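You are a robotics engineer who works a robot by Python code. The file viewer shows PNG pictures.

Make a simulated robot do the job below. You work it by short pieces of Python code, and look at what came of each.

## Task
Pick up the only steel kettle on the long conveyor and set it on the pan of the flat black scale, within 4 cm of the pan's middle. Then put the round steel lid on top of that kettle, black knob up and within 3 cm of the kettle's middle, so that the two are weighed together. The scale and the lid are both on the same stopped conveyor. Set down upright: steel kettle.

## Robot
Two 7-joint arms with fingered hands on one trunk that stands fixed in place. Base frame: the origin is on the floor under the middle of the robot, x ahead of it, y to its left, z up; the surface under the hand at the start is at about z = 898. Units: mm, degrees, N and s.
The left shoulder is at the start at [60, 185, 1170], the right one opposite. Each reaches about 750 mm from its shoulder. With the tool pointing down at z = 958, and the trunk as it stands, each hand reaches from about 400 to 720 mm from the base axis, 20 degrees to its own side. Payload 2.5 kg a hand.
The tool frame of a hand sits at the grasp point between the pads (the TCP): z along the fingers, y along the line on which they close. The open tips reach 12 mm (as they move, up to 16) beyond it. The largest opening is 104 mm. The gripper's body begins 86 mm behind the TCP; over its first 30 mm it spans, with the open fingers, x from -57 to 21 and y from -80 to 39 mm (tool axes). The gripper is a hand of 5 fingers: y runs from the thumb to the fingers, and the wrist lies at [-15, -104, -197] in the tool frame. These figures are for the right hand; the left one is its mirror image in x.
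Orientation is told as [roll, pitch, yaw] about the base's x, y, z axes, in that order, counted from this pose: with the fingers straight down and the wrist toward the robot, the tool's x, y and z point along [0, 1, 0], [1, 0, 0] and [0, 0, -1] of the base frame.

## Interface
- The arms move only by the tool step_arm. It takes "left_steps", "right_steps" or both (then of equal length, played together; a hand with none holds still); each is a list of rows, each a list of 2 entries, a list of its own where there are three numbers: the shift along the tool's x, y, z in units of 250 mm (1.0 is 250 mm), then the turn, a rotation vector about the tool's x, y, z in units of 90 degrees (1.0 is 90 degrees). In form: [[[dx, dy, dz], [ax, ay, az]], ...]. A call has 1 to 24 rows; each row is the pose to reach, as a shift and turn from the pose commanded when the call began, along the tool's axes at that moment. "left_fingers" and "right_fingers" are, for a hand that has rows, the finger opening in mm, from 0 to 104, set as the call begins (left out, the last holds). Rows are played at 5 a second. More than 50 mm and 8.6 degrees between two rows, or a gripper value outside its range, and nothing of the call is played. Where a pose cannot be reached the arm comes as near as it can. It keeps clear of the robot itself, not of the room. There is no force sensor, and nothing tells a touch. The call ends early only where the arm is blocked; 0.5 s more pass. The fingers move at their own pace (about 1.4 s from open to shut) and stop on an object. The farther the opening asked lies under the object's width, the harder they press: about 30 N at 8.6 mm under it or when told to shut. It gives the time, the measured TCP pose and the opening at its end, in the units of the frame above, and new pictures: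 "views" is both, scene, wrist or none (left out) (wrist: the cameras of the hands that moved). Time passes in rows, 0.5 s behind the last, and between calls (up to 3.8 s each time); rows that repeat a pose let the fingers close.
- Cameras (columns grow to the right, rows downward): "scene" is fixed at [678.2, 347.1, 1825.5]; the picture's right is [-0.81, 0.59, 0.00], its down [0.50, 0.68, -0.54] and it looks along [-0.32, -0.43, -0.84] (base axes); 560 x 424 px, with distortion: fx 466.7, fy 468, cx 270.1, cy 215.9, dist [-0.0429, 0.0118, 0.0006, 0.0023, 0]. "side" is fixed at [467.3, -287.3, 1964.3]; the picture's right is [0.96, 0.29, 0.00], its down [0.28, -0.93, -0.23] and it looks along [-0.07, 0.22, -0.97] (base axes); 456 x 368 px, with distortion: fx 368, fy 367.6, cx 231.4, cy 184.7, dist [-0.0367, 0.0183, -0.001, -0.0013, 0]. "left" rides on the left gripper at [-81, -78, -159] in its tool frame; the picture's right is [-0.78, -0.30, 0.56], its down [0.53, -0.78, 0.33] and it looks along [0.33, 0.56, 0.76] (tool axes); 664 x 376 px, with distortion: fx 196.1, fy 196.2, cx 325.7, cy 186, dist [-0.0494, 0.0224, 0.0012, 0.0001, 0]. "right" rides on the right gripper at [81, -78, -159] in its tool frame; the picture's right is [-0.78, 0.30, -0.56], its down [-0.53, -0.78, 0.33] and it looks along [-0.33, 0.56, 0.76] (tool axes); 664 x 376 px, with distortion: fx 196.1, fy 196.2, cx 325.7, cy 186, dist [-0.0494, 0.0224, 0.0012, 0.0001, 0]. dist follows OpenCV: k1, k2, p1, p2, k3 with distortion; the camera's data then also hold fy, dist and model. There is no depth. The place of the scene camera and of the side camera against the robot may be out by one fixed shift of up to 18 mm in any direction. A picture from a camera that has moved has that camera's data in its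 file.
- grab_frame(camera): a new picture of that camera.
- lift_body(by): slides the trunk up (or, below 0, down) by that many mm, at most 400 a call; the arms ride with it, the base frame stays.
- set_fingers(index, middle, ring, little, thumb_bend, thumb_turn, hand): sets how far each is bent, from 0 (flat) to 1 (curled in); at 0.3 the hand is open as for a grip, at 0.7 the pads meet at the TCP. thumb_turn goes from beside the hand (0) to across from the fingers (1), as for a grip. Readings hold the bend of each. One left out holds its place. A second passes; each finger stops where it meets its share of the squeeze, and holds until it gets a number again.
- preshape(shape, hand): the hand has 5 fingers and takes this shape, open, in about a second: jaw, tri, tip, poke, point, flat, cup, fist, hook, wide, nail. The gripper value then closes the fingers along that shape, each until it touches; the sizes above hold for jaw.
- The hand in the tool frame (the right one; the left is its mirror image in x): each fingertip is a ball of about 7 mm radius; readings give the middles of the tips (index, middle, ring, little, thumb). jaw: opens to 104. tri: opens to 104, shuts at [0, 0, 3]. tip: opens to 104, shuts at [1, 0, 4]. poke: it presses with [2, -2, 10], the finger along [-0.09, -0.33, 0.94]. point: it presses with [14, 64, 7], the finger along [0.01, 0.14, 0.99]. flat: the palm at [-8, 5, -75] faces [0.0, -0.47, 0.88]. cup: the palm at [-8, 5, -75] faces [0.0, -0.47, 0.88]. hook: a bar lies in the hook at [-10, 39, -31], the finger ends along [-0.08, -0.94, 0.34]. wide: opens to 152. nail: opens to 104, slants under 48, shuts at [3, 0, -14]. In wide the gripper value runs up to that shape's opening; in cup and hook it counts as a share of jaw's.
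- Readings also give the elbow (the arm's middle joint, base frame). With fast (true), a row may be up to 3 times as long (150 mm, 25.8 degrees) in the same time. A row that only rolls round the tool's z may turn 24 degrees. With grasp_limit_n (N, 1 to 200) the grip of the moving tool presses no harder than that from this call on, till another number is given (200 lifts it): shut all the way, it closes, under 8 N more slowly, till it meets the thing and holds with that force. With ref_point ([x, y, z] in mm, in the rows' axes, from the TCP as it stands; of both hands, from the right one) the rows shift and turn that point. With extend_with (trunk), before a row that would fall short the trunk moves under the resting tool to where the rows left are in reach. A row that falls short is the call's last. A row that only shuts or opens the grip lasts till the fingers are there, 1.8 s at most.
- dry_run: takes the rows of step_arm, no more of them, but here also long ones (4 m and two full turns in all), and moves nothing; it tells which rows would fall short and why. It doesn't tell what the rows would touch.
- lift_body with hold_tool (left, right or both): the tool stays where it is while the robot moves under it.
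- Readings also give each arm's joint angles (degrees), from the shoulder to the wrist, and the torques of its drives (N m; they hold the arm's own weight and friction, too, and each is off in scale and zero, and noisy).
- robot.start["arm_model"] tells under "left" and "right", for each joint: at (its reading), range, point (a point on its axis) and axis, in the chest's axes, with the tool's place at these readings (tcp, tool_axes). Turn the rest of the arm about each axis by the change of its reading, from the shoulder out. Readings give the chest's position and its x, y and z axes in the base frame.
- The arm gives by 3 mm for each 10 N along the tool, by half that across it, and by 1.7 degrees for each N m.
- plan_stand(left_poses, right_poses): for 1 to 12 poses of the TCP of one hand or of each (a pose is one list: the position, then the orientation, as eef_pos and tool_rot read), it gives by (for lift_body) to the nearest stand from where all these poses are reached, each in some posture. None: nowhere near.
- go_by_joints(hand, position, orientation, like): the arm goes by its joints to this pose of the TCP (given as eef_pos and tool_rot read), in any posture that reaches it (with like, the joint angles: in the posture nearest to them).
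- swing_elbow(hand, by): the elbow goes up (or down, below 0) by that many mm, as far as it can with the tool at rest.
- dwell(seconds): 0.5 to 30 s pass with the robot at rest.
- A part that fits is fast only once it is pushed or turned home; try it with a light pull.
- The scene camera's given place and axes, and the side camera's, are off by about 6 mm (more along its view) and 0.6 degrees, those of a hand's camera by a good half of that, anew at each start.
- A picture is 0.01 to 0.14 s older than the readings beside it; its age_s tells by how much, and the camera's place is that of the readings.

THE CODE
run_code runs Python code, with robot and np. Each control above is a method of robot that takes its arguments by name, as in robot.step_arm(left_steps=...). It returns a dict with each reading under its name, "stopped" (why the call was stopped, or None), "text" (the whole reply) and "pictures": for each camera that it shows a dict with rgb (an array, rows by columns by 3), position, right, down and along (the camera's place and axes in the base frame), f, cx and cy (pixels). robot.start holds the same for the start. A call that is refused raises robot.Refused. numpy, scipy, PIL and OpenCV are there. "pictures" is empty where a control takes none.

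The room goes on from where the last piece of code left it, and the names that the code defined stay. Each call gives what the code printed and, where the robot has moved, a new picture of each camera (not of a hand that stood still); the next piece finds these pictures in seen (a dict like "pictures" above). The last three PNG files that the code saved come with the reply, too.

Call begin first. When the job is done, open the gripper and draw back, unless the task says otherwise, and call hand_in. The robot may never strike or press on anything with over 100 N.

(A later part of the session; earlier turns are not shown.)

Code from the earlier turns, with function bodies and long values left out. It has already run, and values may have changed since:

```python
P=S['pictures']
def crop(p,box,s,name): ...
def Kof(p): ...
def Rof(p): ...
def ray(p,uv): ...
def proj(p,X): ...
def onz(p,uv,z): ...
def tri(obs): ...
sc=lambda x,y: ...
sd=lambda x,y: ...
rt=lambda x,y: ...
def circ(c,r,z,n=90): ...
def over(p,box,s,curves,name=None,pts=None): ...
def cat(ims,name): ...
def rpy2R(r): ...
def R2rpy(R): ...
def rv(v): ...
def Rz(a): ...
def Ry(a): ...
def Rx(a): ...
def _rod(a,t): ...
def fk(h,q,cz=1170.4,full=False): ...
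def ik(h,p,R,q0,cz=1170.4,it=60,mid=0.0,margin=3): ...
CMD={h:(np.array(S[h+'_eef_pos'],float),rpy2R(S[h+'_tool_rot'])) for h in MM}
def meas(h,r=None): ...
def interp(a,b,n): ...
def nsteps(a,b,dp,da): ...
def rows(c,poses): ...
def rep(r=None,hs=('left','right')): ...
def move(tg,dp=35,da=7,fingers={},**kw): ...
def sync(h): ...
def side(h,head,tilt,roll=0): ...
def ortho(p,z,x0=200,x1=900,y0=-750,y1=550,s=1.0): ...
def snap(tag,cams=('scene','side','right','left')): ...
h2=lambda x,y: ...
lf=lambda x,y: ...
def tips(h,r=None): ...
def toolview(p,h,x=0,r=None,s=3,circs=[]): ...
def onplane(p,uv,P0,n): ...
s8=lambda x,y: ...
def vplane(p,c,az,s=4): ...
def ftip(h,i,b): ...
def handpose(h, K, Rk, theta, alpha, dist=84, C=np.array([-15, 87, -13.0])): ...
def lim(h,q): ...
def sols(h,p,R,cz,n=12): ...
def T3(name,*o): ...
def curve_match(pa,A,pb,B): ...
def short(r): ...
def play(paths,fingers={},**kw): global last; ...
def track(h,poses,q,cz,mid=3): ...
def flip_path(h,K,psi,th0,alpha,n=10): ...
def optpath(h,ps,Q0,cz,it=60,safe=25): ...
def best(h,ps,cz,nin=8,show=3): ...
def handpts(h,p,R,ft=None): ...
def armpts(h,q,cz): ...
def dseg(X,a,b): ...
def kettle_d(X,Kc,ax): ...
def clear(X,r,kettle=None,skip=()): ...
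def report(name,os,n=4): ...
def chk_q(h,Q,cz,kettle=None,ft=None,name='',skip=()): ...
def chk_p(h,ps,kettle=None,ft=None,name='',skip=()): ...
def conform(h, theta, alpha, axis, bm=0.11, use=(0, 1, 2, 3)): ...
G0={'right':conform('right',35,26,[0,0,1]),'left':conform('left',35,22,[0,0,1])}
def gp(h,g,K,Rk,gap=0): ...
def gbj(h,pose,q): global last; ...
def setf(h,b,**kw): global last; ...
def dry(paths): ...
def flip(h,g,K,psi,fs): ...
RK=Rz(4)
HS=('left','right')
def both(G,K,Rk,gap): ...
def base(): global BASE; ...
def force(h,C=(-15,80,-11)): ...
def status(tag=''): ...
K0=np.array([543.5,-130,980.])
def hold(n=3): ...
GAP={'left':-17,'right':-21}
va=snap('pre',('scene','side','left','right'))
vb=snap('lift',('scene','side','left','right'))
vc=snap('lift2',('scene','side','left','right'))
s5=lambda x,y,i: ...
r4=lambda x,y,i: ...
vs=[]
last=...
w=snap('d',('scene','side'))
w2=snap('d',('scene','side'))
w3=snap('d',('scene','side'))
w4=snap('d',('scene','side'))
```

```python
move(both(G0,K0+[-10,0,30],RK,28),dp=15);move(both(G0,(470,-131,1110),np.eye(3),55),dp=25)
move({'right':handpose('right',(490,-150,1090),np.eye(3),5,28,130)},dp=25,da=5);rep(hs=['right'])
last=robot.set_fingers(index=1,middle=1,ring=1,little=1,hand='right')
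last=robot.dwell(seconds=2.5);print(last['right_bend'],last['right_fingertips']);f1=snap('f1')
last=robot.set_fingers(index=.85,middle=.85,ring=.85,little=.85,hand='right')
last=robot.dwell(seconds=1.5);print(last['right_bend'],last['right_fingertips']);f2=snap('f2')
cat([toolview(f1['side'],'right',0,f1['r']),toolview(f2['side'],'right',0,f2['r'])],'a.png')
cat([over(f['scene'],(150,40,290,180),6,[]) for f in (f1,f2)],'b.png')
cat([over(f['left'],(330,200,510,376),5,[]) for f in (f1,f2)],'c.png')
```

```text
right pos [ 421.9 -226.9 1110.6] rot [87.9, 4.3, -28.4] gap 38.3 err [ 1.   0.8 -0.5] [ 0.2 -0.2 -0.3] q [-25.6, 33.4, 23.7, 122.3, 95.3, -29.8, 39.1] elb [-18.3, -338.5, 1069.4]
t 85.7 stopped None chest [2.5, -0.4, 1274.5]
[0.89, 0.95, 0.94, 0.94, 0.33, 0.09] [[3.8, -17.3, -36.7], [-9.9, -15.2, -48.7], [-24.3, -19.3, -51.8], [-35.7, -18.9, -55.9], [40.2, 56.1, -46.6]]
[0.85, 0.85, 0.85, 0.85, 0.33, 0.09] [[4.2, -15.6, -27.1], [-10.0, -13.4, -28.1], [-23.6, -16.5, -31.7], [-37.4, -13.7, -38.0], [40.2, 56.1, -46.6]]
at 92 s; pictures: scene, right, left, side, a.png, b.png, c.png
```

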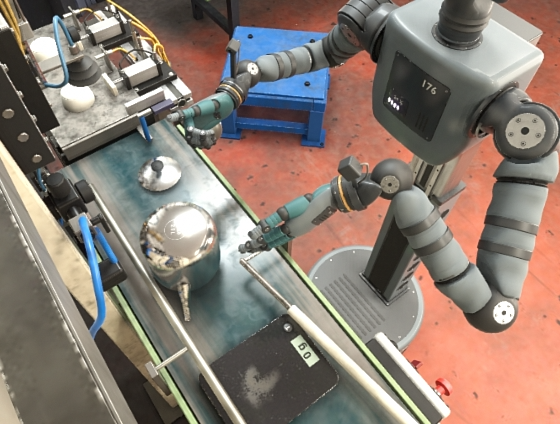

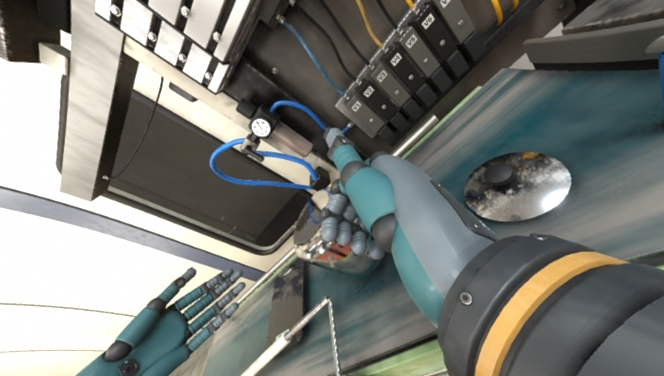

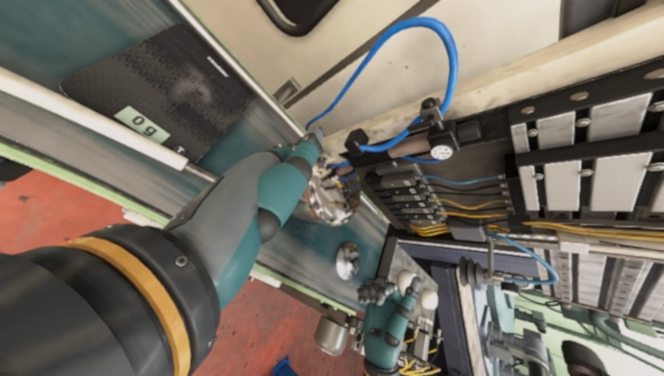

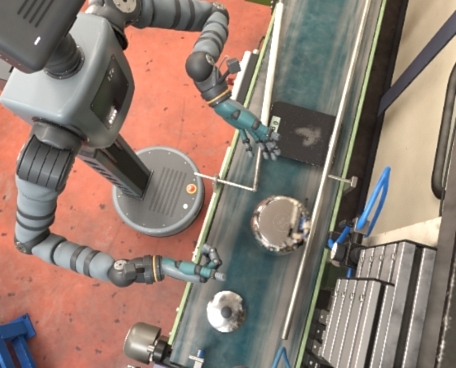

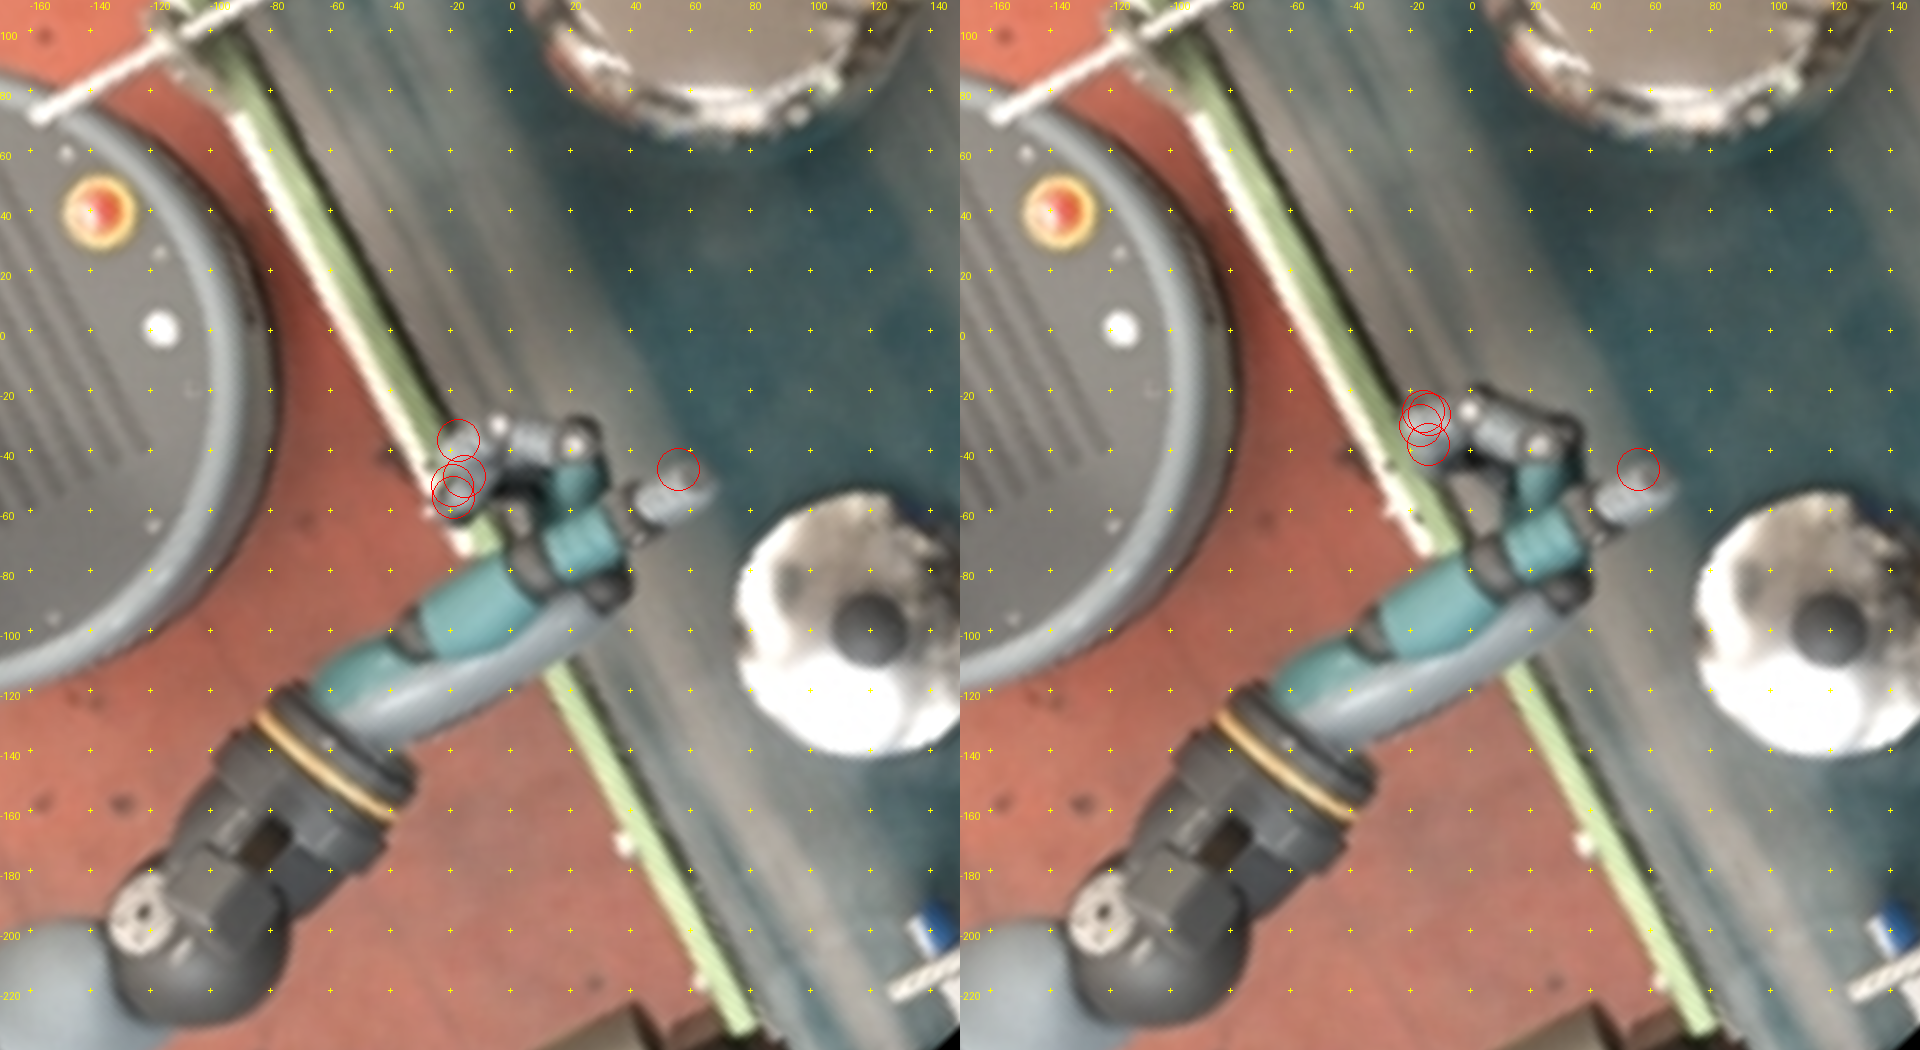

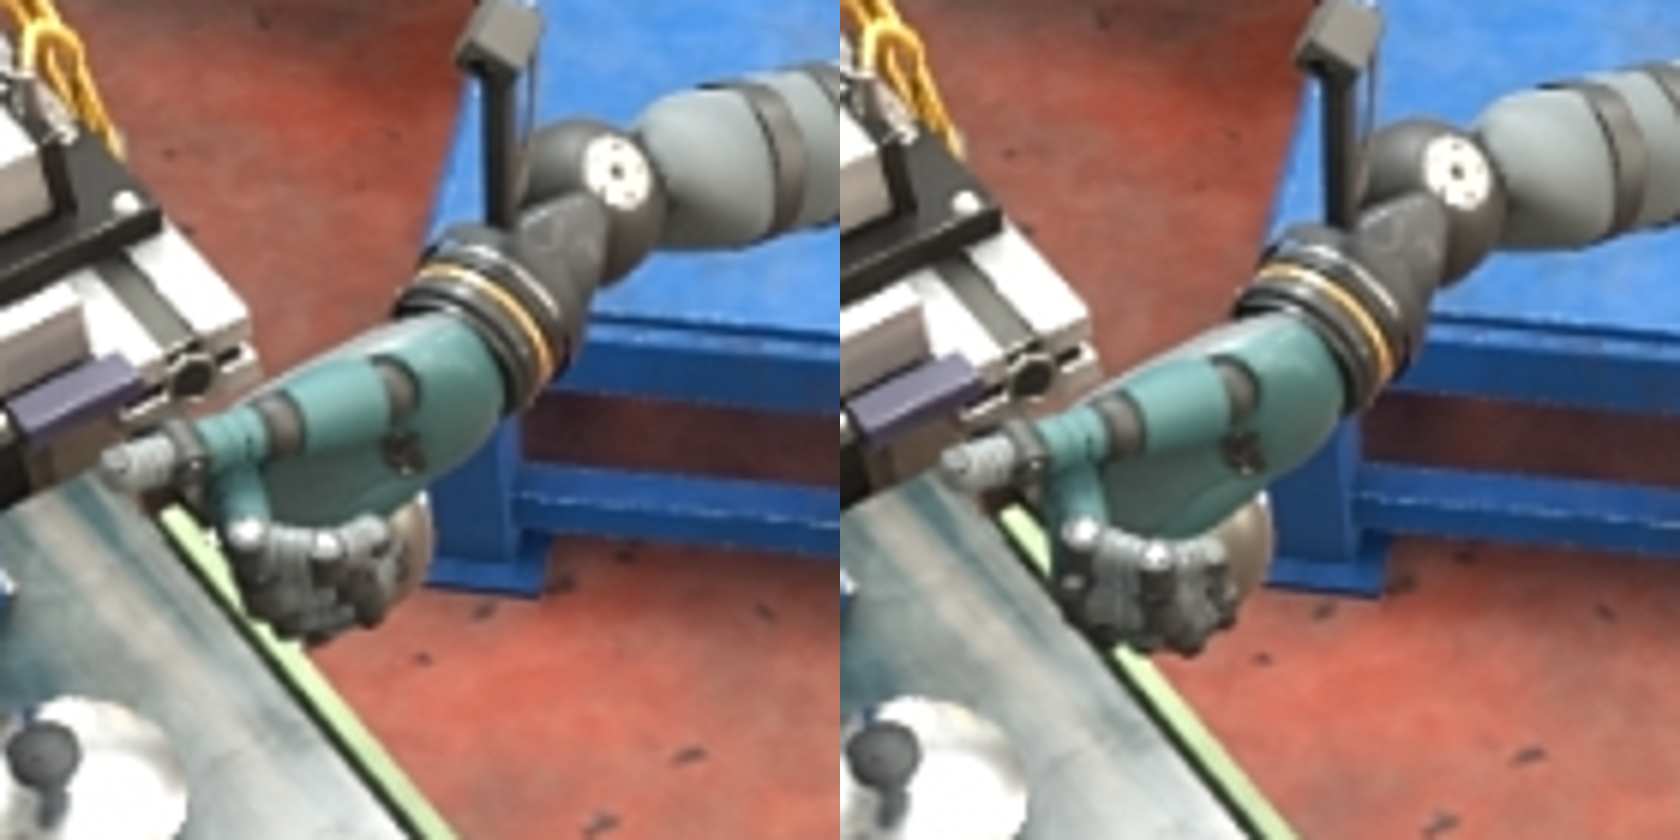

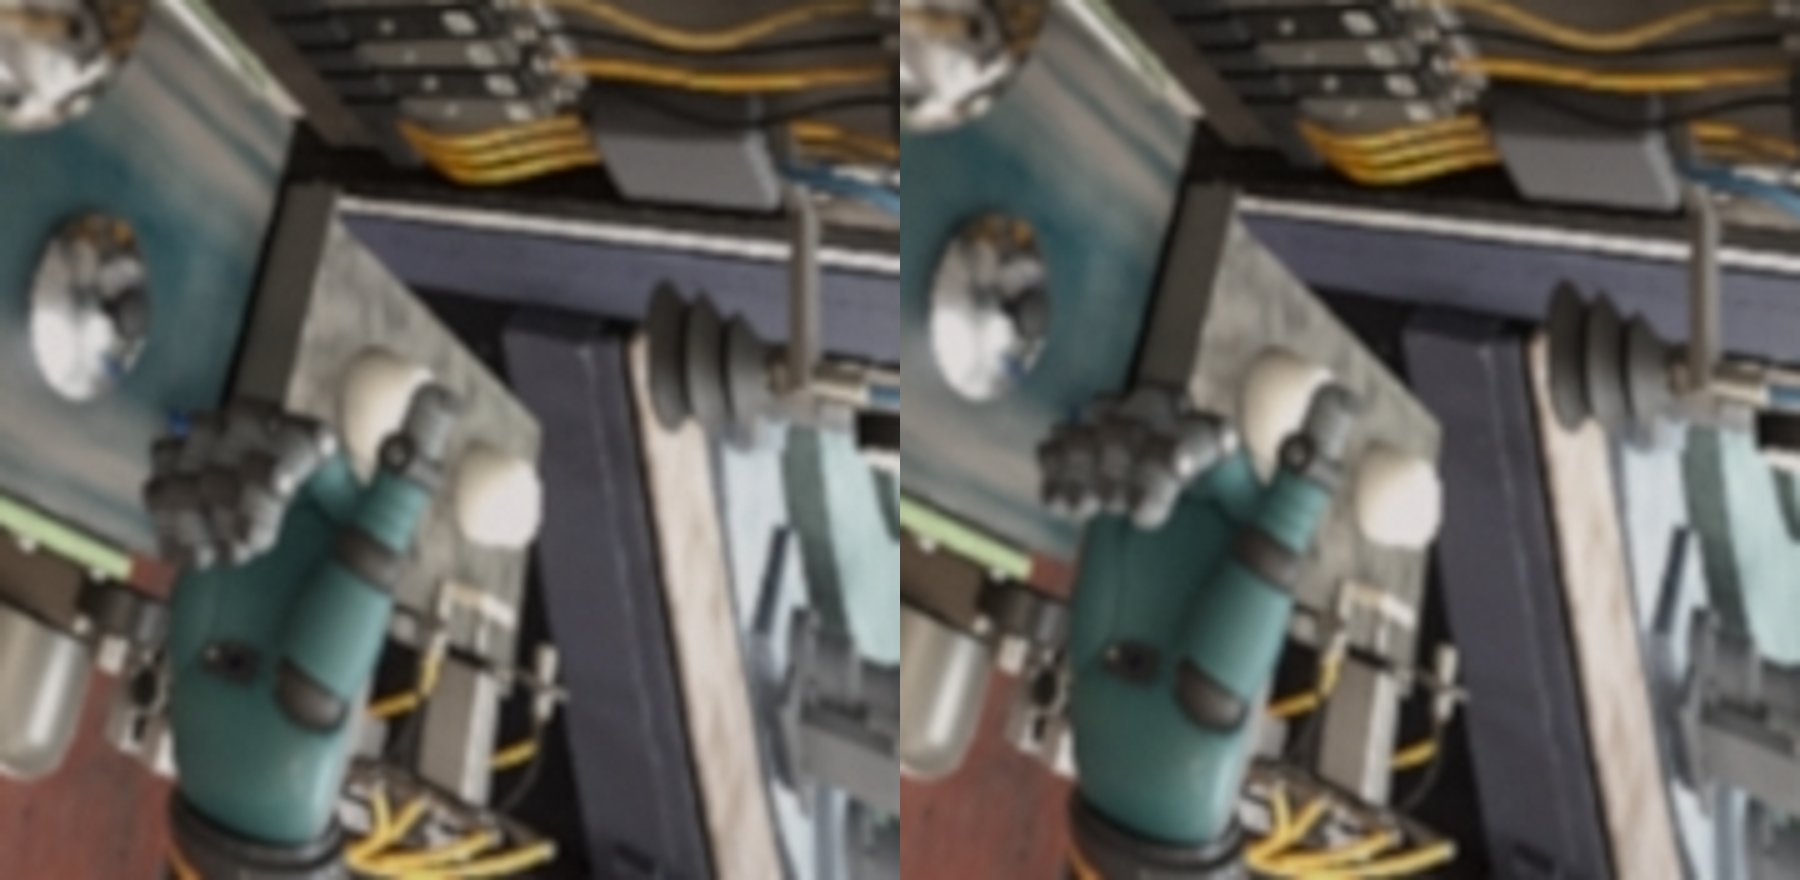

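```python
last=robot.preshape(shape='flat',hand='right');last=robot.preshape(shape='flat',hand='left');last=robot.dwell(seconds=2)
for h in HS:print(last[h+'_bend'],last[h+'_fingertips'])
v=snap('k')
def kcurves(Kc,ax,sp=None):
    ax=np.array(ax,float)/np.linalg.norm(ax);u=np.cross(ax,[0,1,0.1]);u/=np.linalg.norm(u);w=np.cross(ax,u);t=np.linspace(0,2*np.pi,90)[:,None]
    return [np.array(Kc)+ax*a+r*(np.cos(t)*u+np.sin(t)*w) for a,r in [(60,75),(-30,76),(78,22),(-76,52)]]
for nm,vv,c in [('a.png',P,(545.5,-134)),('b.png',v,(554,-133))]:
    cv=kcurves((c[0],c[1],975),(0,0,1))
    cat([over(vv['scene'],(130,190,235,330),6,cv),over(vv['side'],(240,185,320,265),10,cv)],nm)
```

```text
[0.0, 0.0, 0.0, 0.01, 0.71, 0.0] [[-12.1, 95.8, -25.2], [10.8, 105.4, -19.1], [33.0, 97.4, -23.7], [55.6, 75.8, -36.3], [-40.1, 56.1, -46.9]]
[0.01, 0.0, 0.0, 0.0, 0.7, 0.0] [[12.2, 95.9, -25.4], [-10.7, 106.4, -19.5], [-32.9, 98.2, -23.7], [-55.1, 76.0, -37.2], [40.2, 56.8, -47.1]]
at 96 s; pictures: scene, right, left, side, a.png, b.png
```

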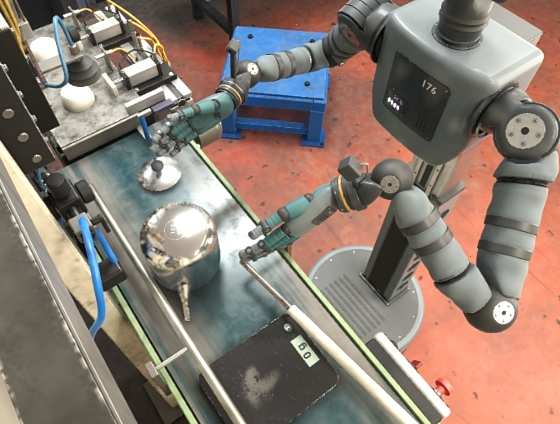

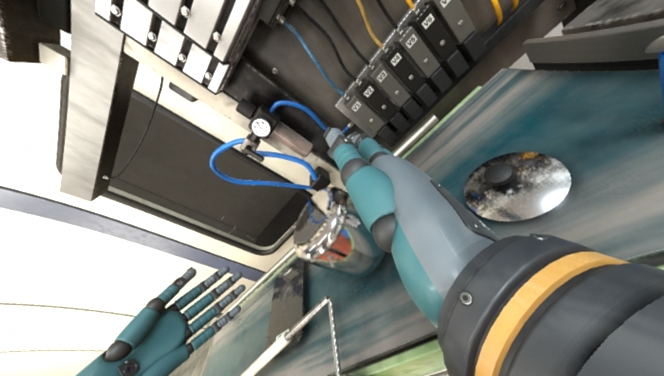

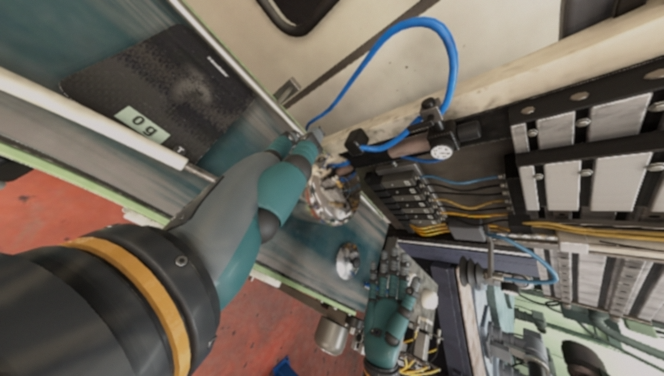

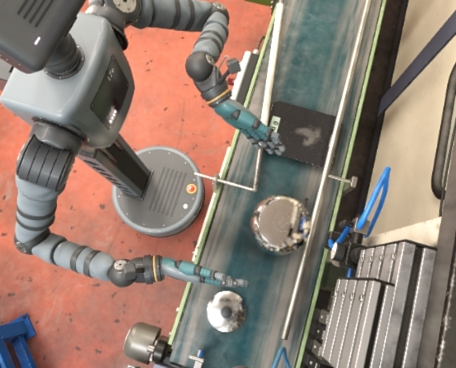

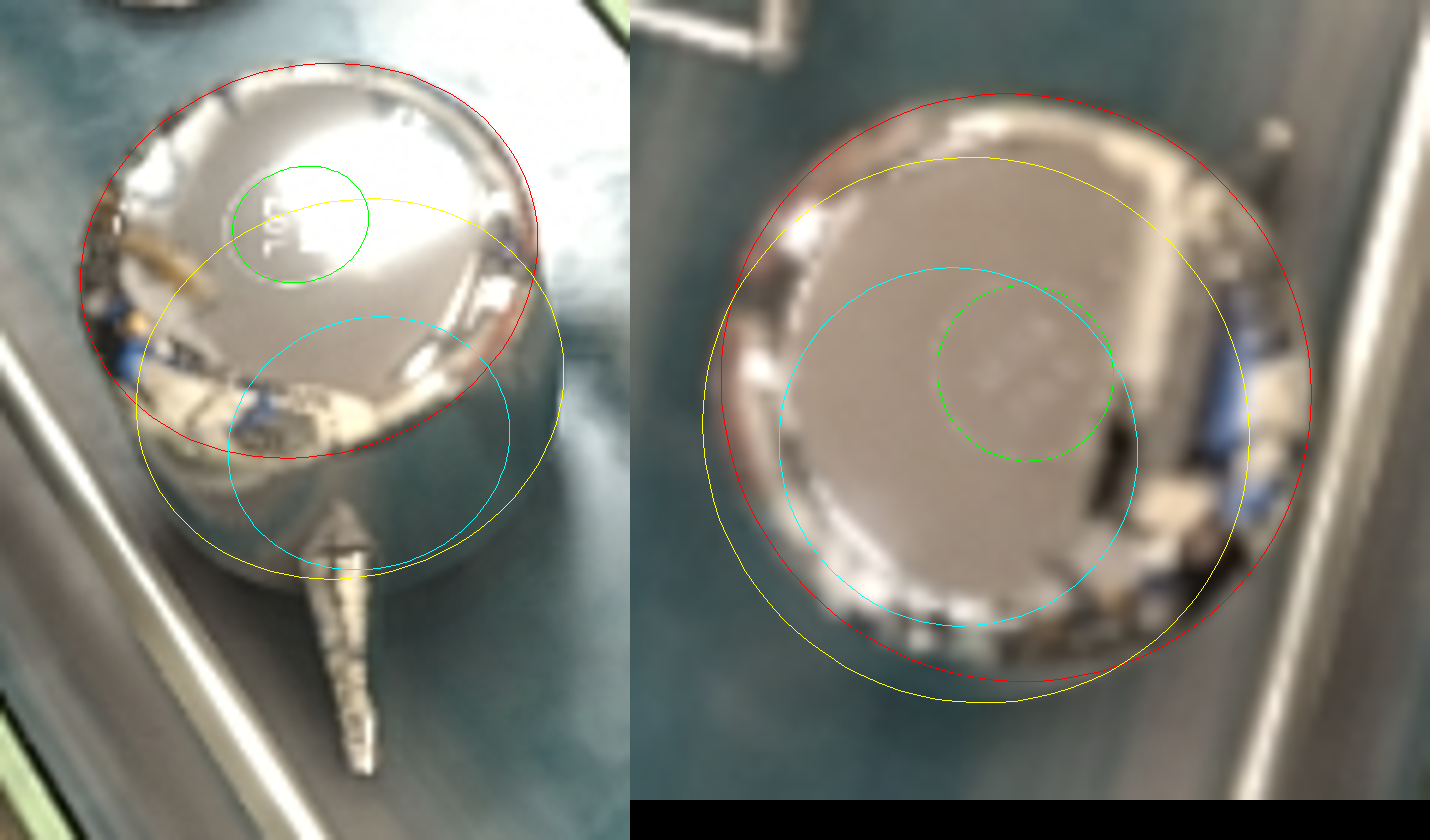

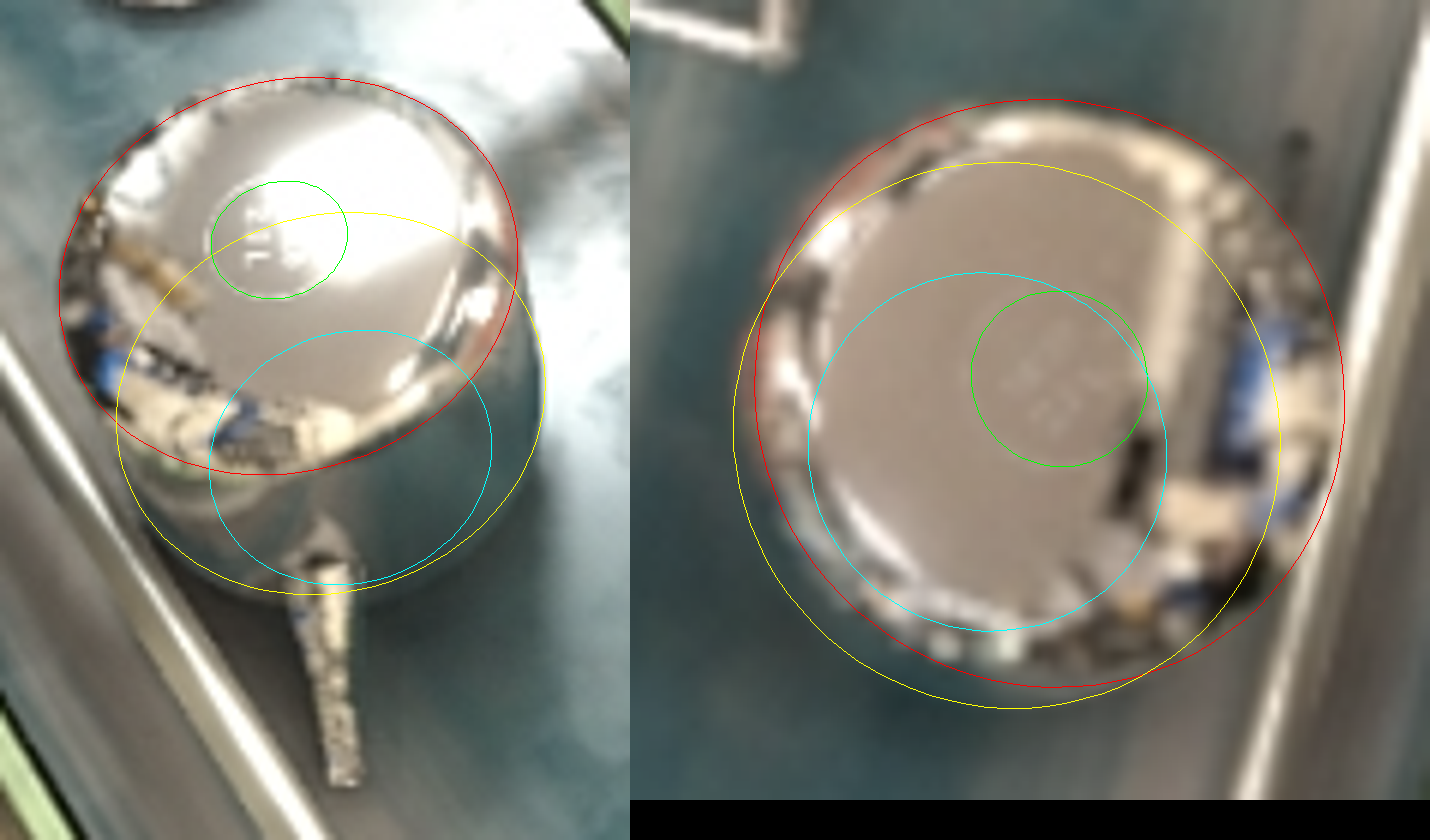

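```python
FLAT={h:np.array(last[h+'_fingertips']) for h in HS}
def flatG(thR,thL,al=29):return {h:dict(theta=th,alpha=al,dist=79.5,C=np.array([-10.7,100,-22.8]),ft=FLAT[h]) for h,th in (('right',thR),('left',thL))}
GF=flatG(25,28);K0=np.array([551,-130,988.]);RK=Rz(5)
KT=(np.array([551,-130,975.]),np.array([0,0,1.]),np.array([589,-64,972.]),np.array([617,-16,912.]))
w0=both(GF,K0+[-60,0,90],RK,45);w1=both(GF,K0+[-10,0,30],RK,28);w2=both(GF,K0,RK,10)
for h in HS:chk_p(h,interp(CMD[h],w0[h],6)+interp(w0[h],w1[h],6)+interp(w1[h],w2[h],4),KT);chk_p(h,[both(GF,K0,RK,0)[h]],KT)
ok=move(w0,dp=25,da=5) and move(w1,dp=20,da=5) and move(w2,dp=8,da=3);rep()
move(both(GF,K0,RK,6),dp=2);base()
for gap in [3,0,-2,-4,-6]:
    ok=move(both(GF,K0,RK,gap),dp=1.5);status(str(gap))
    if not ok:break
v=snap('g1');cat([over(v['scene'],(110,140,270,330),5,[]),over(v['side'],(200,150,340,290),6,[])],'a.png')
```

```text
left [('kettle', 5), ('nearrail', 15), ('rod', 17), ('spout', 30)]
left [('kettle', -5), ('nearrail', 15), ('rod', 15), ('spout', 26)]
right [('kettle', 5), ('belt', 52), ('farrail', 72), ('lidring', 105)]
right [('kettle', -5), ('belt', 52), ('farrail', 73), ('reg', 110)]
left pos [ 488.4 -115.2 1032.2] rot [-75.3, 24.2, 37.1] gap 96.1 err [ 1.4 -0.8 -1.1] [ 0.2  0.1 -0.1] q [28.3, 10.2, -60.0, 105.2, -15.1, -62.3, 151.1] elb [196.6, 216.2, 1042.8]
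right pos [ 487.1 -157.2 1030.6] rot [77.3, 21.6, -26.3] gap 95.8 err [-1.3 -0.6  0.6] [-0.  -0.1  0.1] q [-1.2, 40.7, -6.6, 110.3, 62.3, -34.9, 77.6] elb [75.3, -360.4, 1068.4]
t 100.2 stopped None chest [2.6, -2.3, 1274.3]
3 | l e=[ 1.   0.  -0.8] a=[ 0.2  0.1 -0. ] F=[-0.  -0.1  0. ] fd=[0. 0. 0. 0.] | r e=[-1.  -0.6 -0.9] a=[-0.   0.   0.3] F=[ 3.9  0.9 -0.8] fd=[0. 0. 0. 0.]
0 | l e=[ 1.3  1.1 -0.1] a=[0.3 0.2 0.2] F=[-1.3 -1.3  1.2] fd=[-0.2  1.6  0.   0. ] | r e=[ 0.3 -0.2 -0.2] a=[-0.   0.   0.2] F=[ 0.1 -0.1  0.5] fd=[0. 0. 0. 0.]
-2 | l e=[ 0.4  1.4 -0.1] a=[0.5 0.2 0.4] F=[-2.5 -3.   0.5] fd=[0.5 1.2 0.  0. ] | r e=[ 0.7 -1.4  0. ] a=[-0.2 -0.2 -0.1] F=[ 0.3  2.5 -0.2] fd=[0.4 0.  0.  0. ]
-4 | l e=[-0.4  1.8  0.2] a=[0.5 0.2 0.8] F=[-1.7 -3.5  1.3] fd=[2.6 2.5 0.  0. ] | r e=[ 0.8 -3.1 -0.5] a=[-0.3 -0.2 -0.5] F=[ 3.   6.2 -1.1] fd=[-0.9  0.   0.   0. ]
-6 | l e=[2.5 4.1 0.4] a=[0.7 0.2 0.8] F=[-1.8 -5.4  0.2] fd=[0.7 2.1 0.  0. ] | r e=[ 0.8 -3.7 -0.9] a=[-0.6 -0.2 -0.4] F=[ 1.6  5.3 -0.1] fd=[2.1 0.7 0.9 0. ]
at 107 s; pictures: scene, right, left, side, a.png
```

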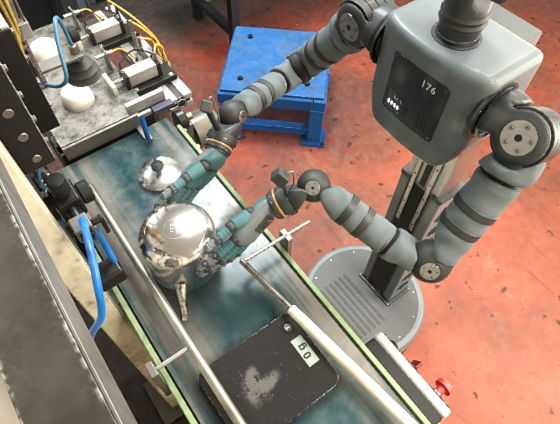

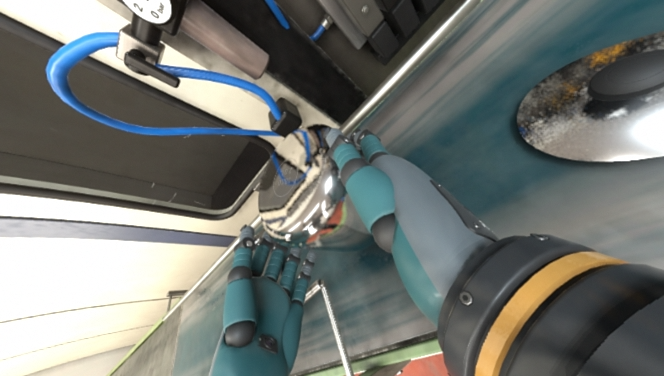

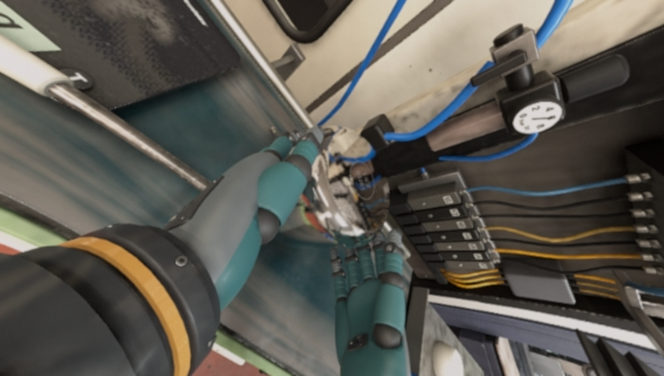

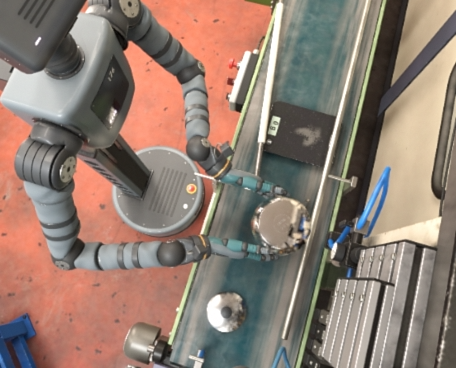

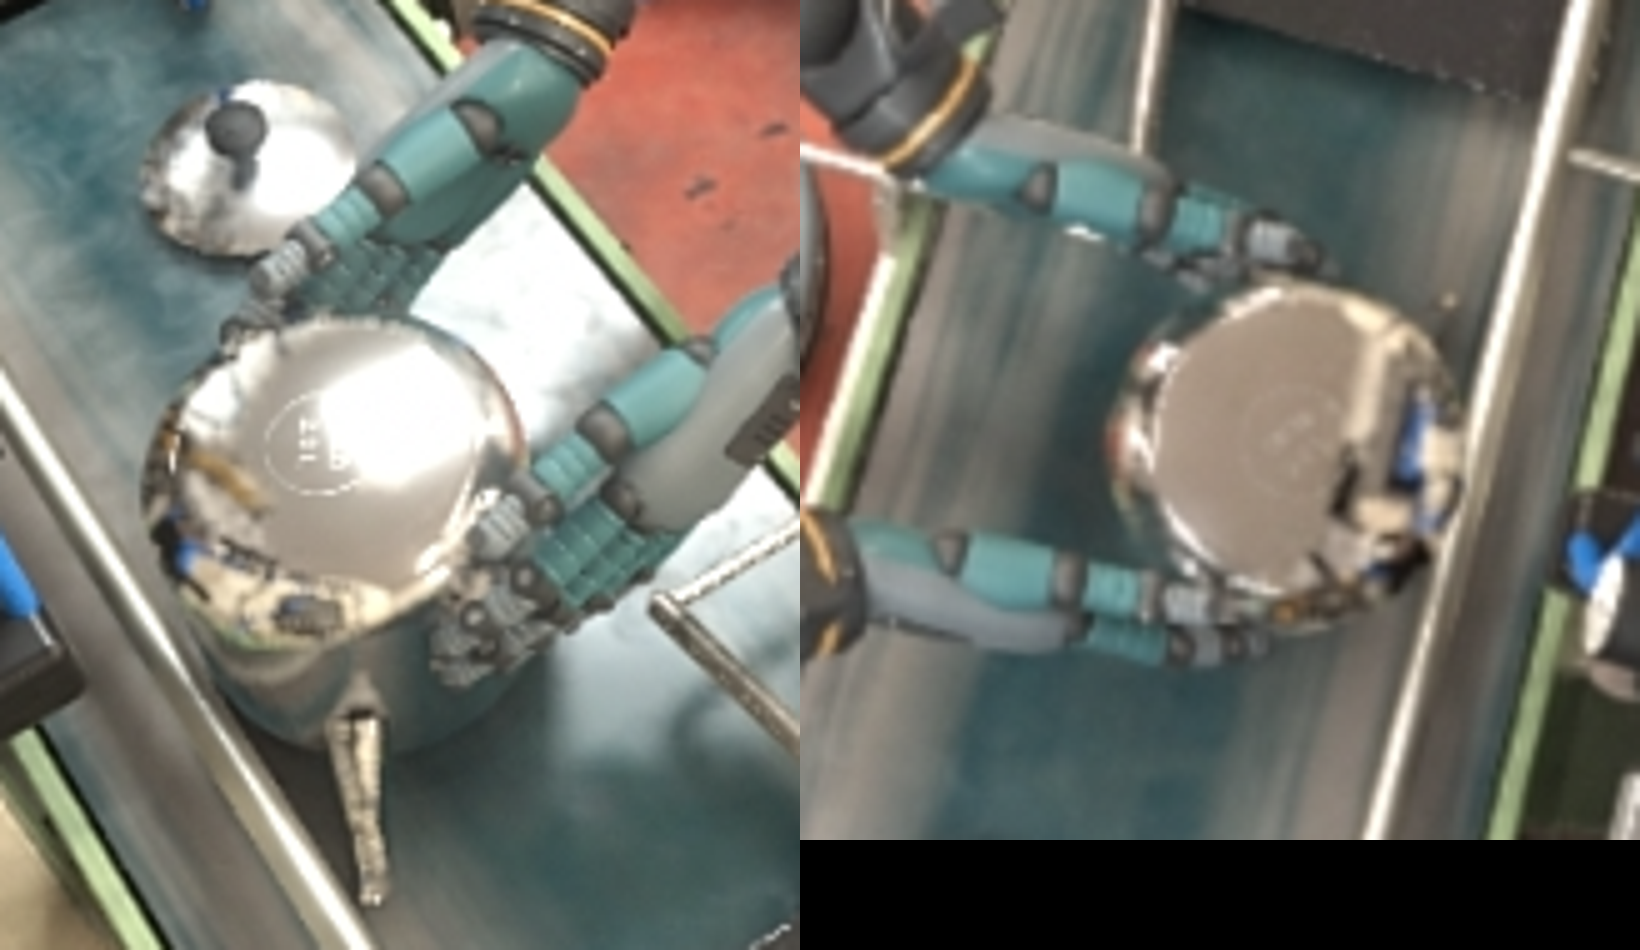

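```python
def fx():return [(np.array(last[h+'_fingertips'])-BASE[h]['ft'])[:3].round(0).astype(int).tolist() for h in HS]
GAP=-9
move(both(GF,K0,RK,GAP),dp=1.5);status('sq');vs=[snap('t',('scene','side'))]
move(both(GF,K0+[0,0,14],RK,GAP),dp=2.5);status('lift');vs.append(snap('t',('scene','side')))
for k in range(4):
    last=robot.dwell(seconds=0.5+.15*k);vs.append(snap('t',('scene','side')));print(last['time_s'],fx(),last['left_joint torques'][4:],last['right_joint torques'][4:])
status('held')
move(both(GF,K0,RK,GAP),dp=2.5);status('down');vs.append(snap('t',('scene','side')))
cat([over(v['side'],(235,170,325,275),3,[]) for v in vs],'a.png')
cat([over(v['scene'],(130,180,230,330),3,[]) for v in vs],'b.png')
```

```text
sq | l e=[2.7 4.2 0.8] a=[1.1 0.  1.6] F=[  0.8 -10.6  -0.7] fd=[-0.3  0.3  0.   0. ] | r e=[ 2.2 -4.5 -1.5] a=[-0.6  0.1 -1. ] F=[-1.5  8.4  1.4] fd=[0.8 1.4 0.9 0. ]
lift | l e=[1.2 4.8 0.5] a=[0.8 0.3 1.4] F=[-0.3 -8.5  0.9] fd=[-0.8  1.   0.   0. ] | r e=[ 0.  -5.5 -3.9] a=[-0.5  0.5 -1.3] F=[ 3.6 10.2  2.4] fd=[1.4 1.4 0.1 0. ]
110.0 [[[1, -1, 1], [0, 1, 0], [0, -1, 0]], [[0, 1, -1], [-1, 2, -2], [0, 0, -2]]] [0.22, 2.84, -0.42] [1.63, 1.72, -0.44]
111.0 [[[1, 0, 0], [0, 1, 0], [0, -1, 0]], [[-1, 2, -2], [2, 0, -2], [-1, 1, -3]]] [-0.04, 2.66, -0.43] [1.42, 1.61, -0.48]
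111.8 [[[0, 0, 0], [-1, 2, -1], [0, 1, 0]], [[-1, 1, -1], [0, -1, -1], [0, 0, 0]]] [-0.07, 2.78, -0.43] [1.43, 1.45, -0.43]
112.7 [[[0, 0, 0], [-1, 0, -1], [0, 1, 0]], [[-1, 0, 0], [1, -1, 1], [0, -2, 1]]] [-0.1, 2.87, -0.43] [1.45, 1.36, -0.43]
held | l e=[ 2.5  4.7 -1.2] a=[0.8 0.6 1.5] F=[ 0.5 -9.5  1.6] fd=[ 0.1  1.2 -0.1  0. ] | r e=[ 0.1 -6.4 -2.7] a=[-0.4  0.4 -1.3] F=[ 1.2 10.5  1.8] fd=[-0.  -1.1 -1.6  0. ]
down | l e=[3.3 6.3 0.6] a=[ 1.1 -0.2  1.6] F=[-4.4 -8.4 -1.5] fd=[ 0.3  1.2 -0.1  0. ] | r e=[ 3.2 -6.6  1.5] a=[-0.7 -0.4 -1.3] F=[ 0.9  9.6 -2.1] fd=[-1.3 -1.  -1.6  0. ]
at 115 s; pictures: scene, side, a.png
```

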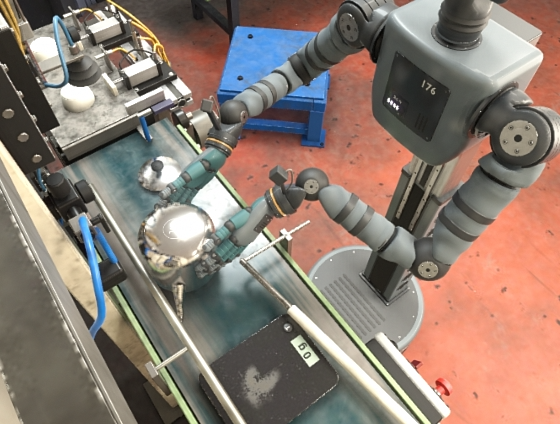

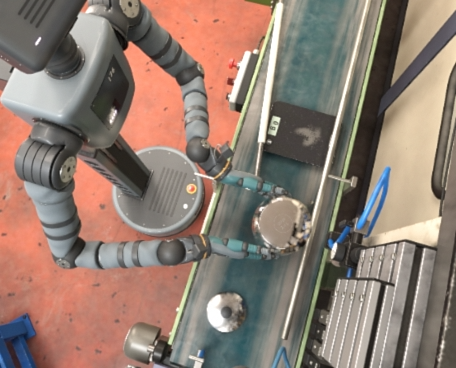

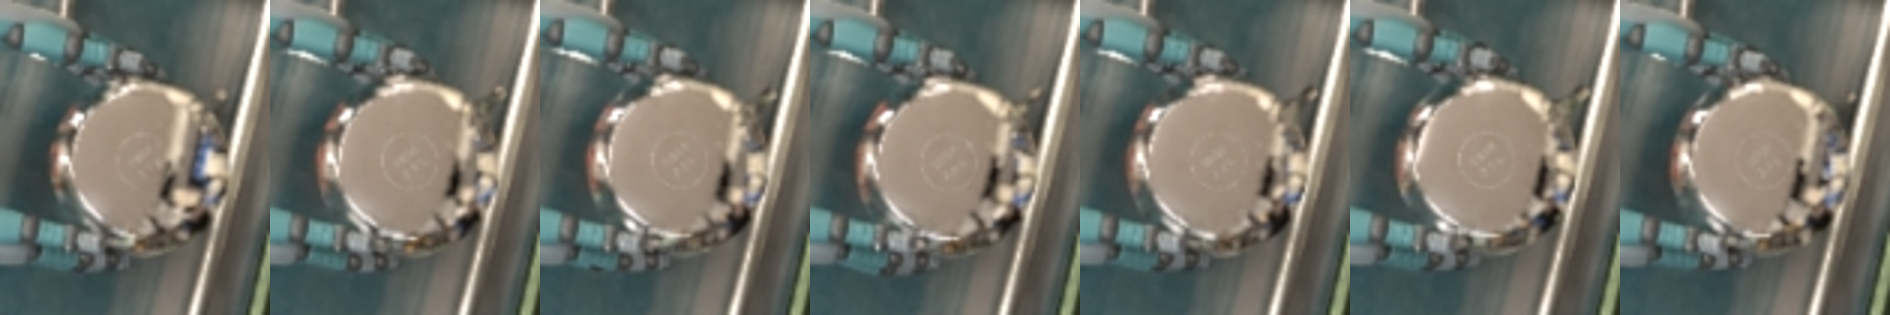

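```python
cat([over(vs[i]['scene'],(130,180,230,330),4,[]) for i in (0,1,3,5)],'b.png')
cat([over(vs[i]['side'],(245,180,320,260),6,[]) for i in (0,1,3,5)],'c.png')
```

```text
at 115 s; pictures: b.png, c.png
```

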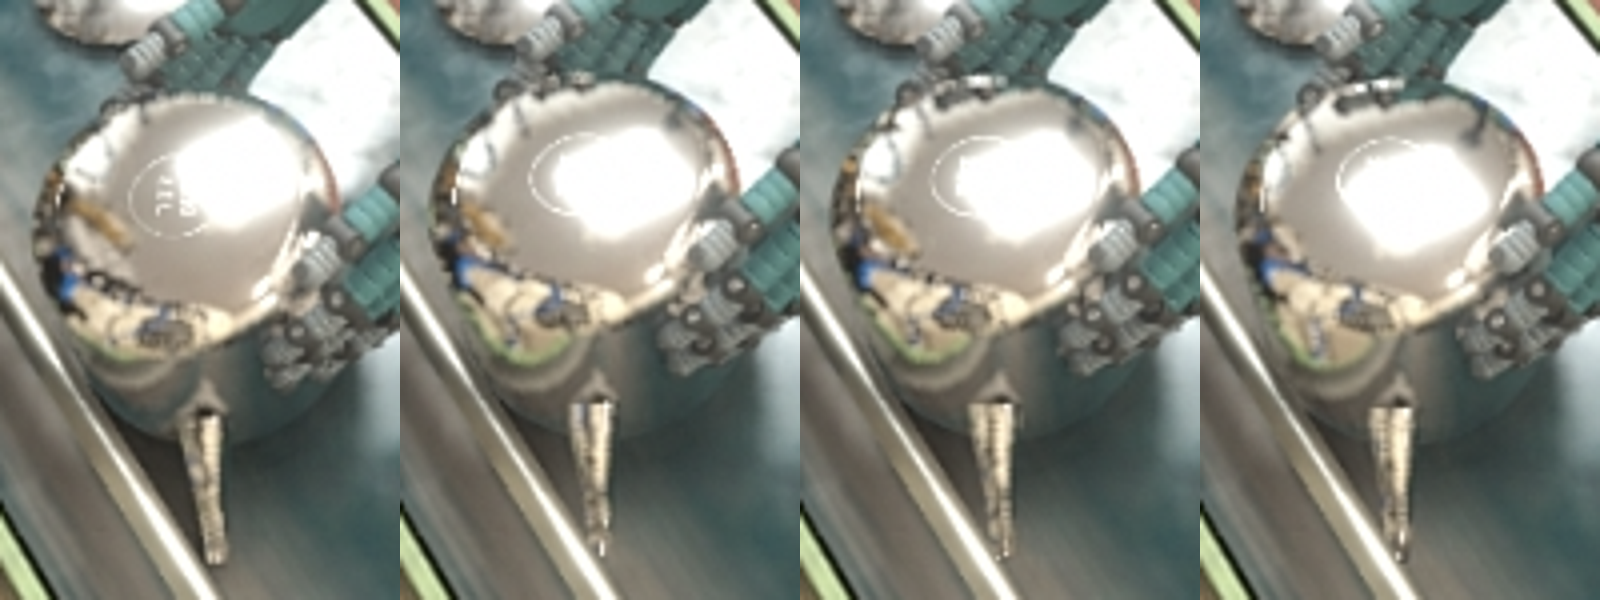

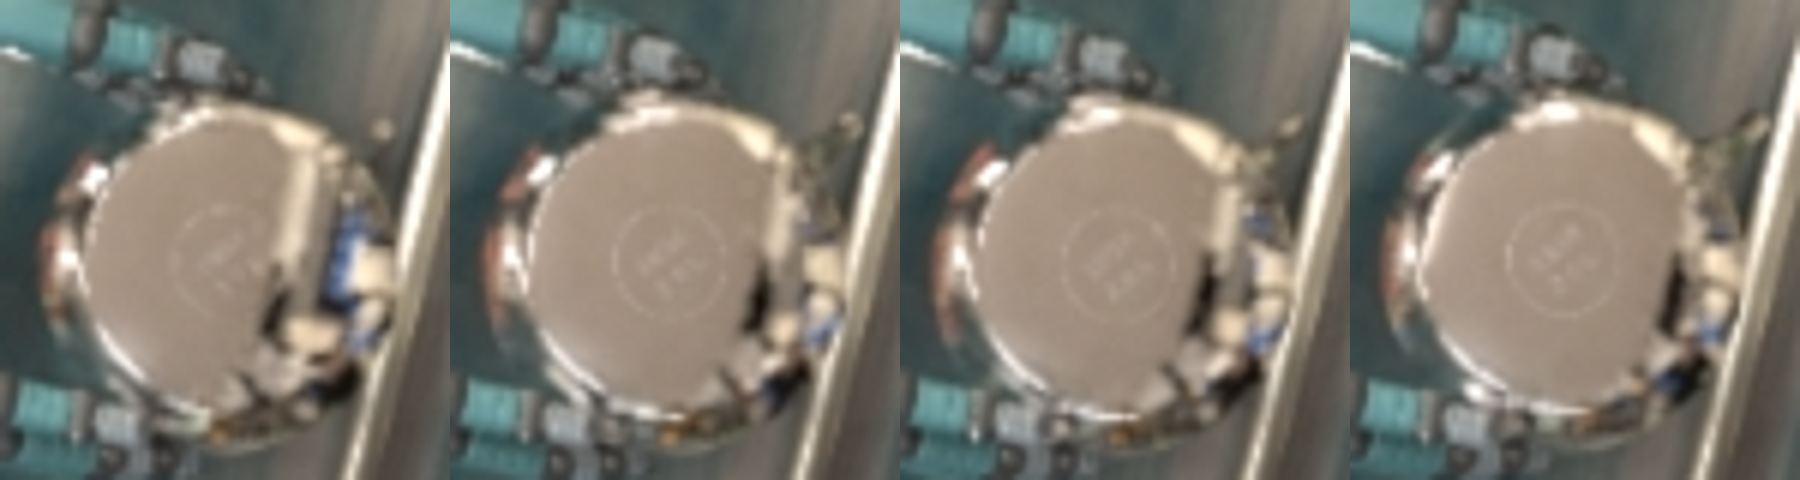

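```python
move(both(GF,K0,RK,-2),dp=1.2);move(both(GF,K0,RK,14),dp=2)
setf('right',[.04,0,.04,0]);setf('left',[0,.025,0,0]);last=robot.dwell(seconds=1)
for h in HS:print(last[h+'_bend'],last[h+'_fingertips'],(np.array(last[h+'_fingertips'])@[0,-.485,.875]).round(1))
v=snap('k');c=(554,-134);cv=kcurves((c[0],c[1],975),(0,0,1))
cat([over(v['scene'],(130,190,235,330),6,cv),over(v['side'],(240,185,320,265),10,cv)],'a.png')
```

```text
[0.0, 0.02, 0.0, 0.01, 0.71, 0.0] [[-11.4, 96.0, -24.6], [10.8, 104.1, -16.8], [33.4, 98.0, -23.3], [55.6, 75.8, -36.3], [-40.1, 56.1, -46.9]] [-68.1 -65.2 -67.9 -68.5 -68.2]
[0.05, 0.0, 0.04, 0.0, 0.7, 0.0] [[10.6, 91.3, -19.7], [-11.3, 106.0, -19.7], [-32.3, 93.6, -19.9], [-55.1, 76.0, -37.2], [40.2, 56.8, -47.1]] [-61.5 -68.6 -62.8 -69.4 -68.8]
at 121 s; pictures: scene, right, left, side, a.png
```

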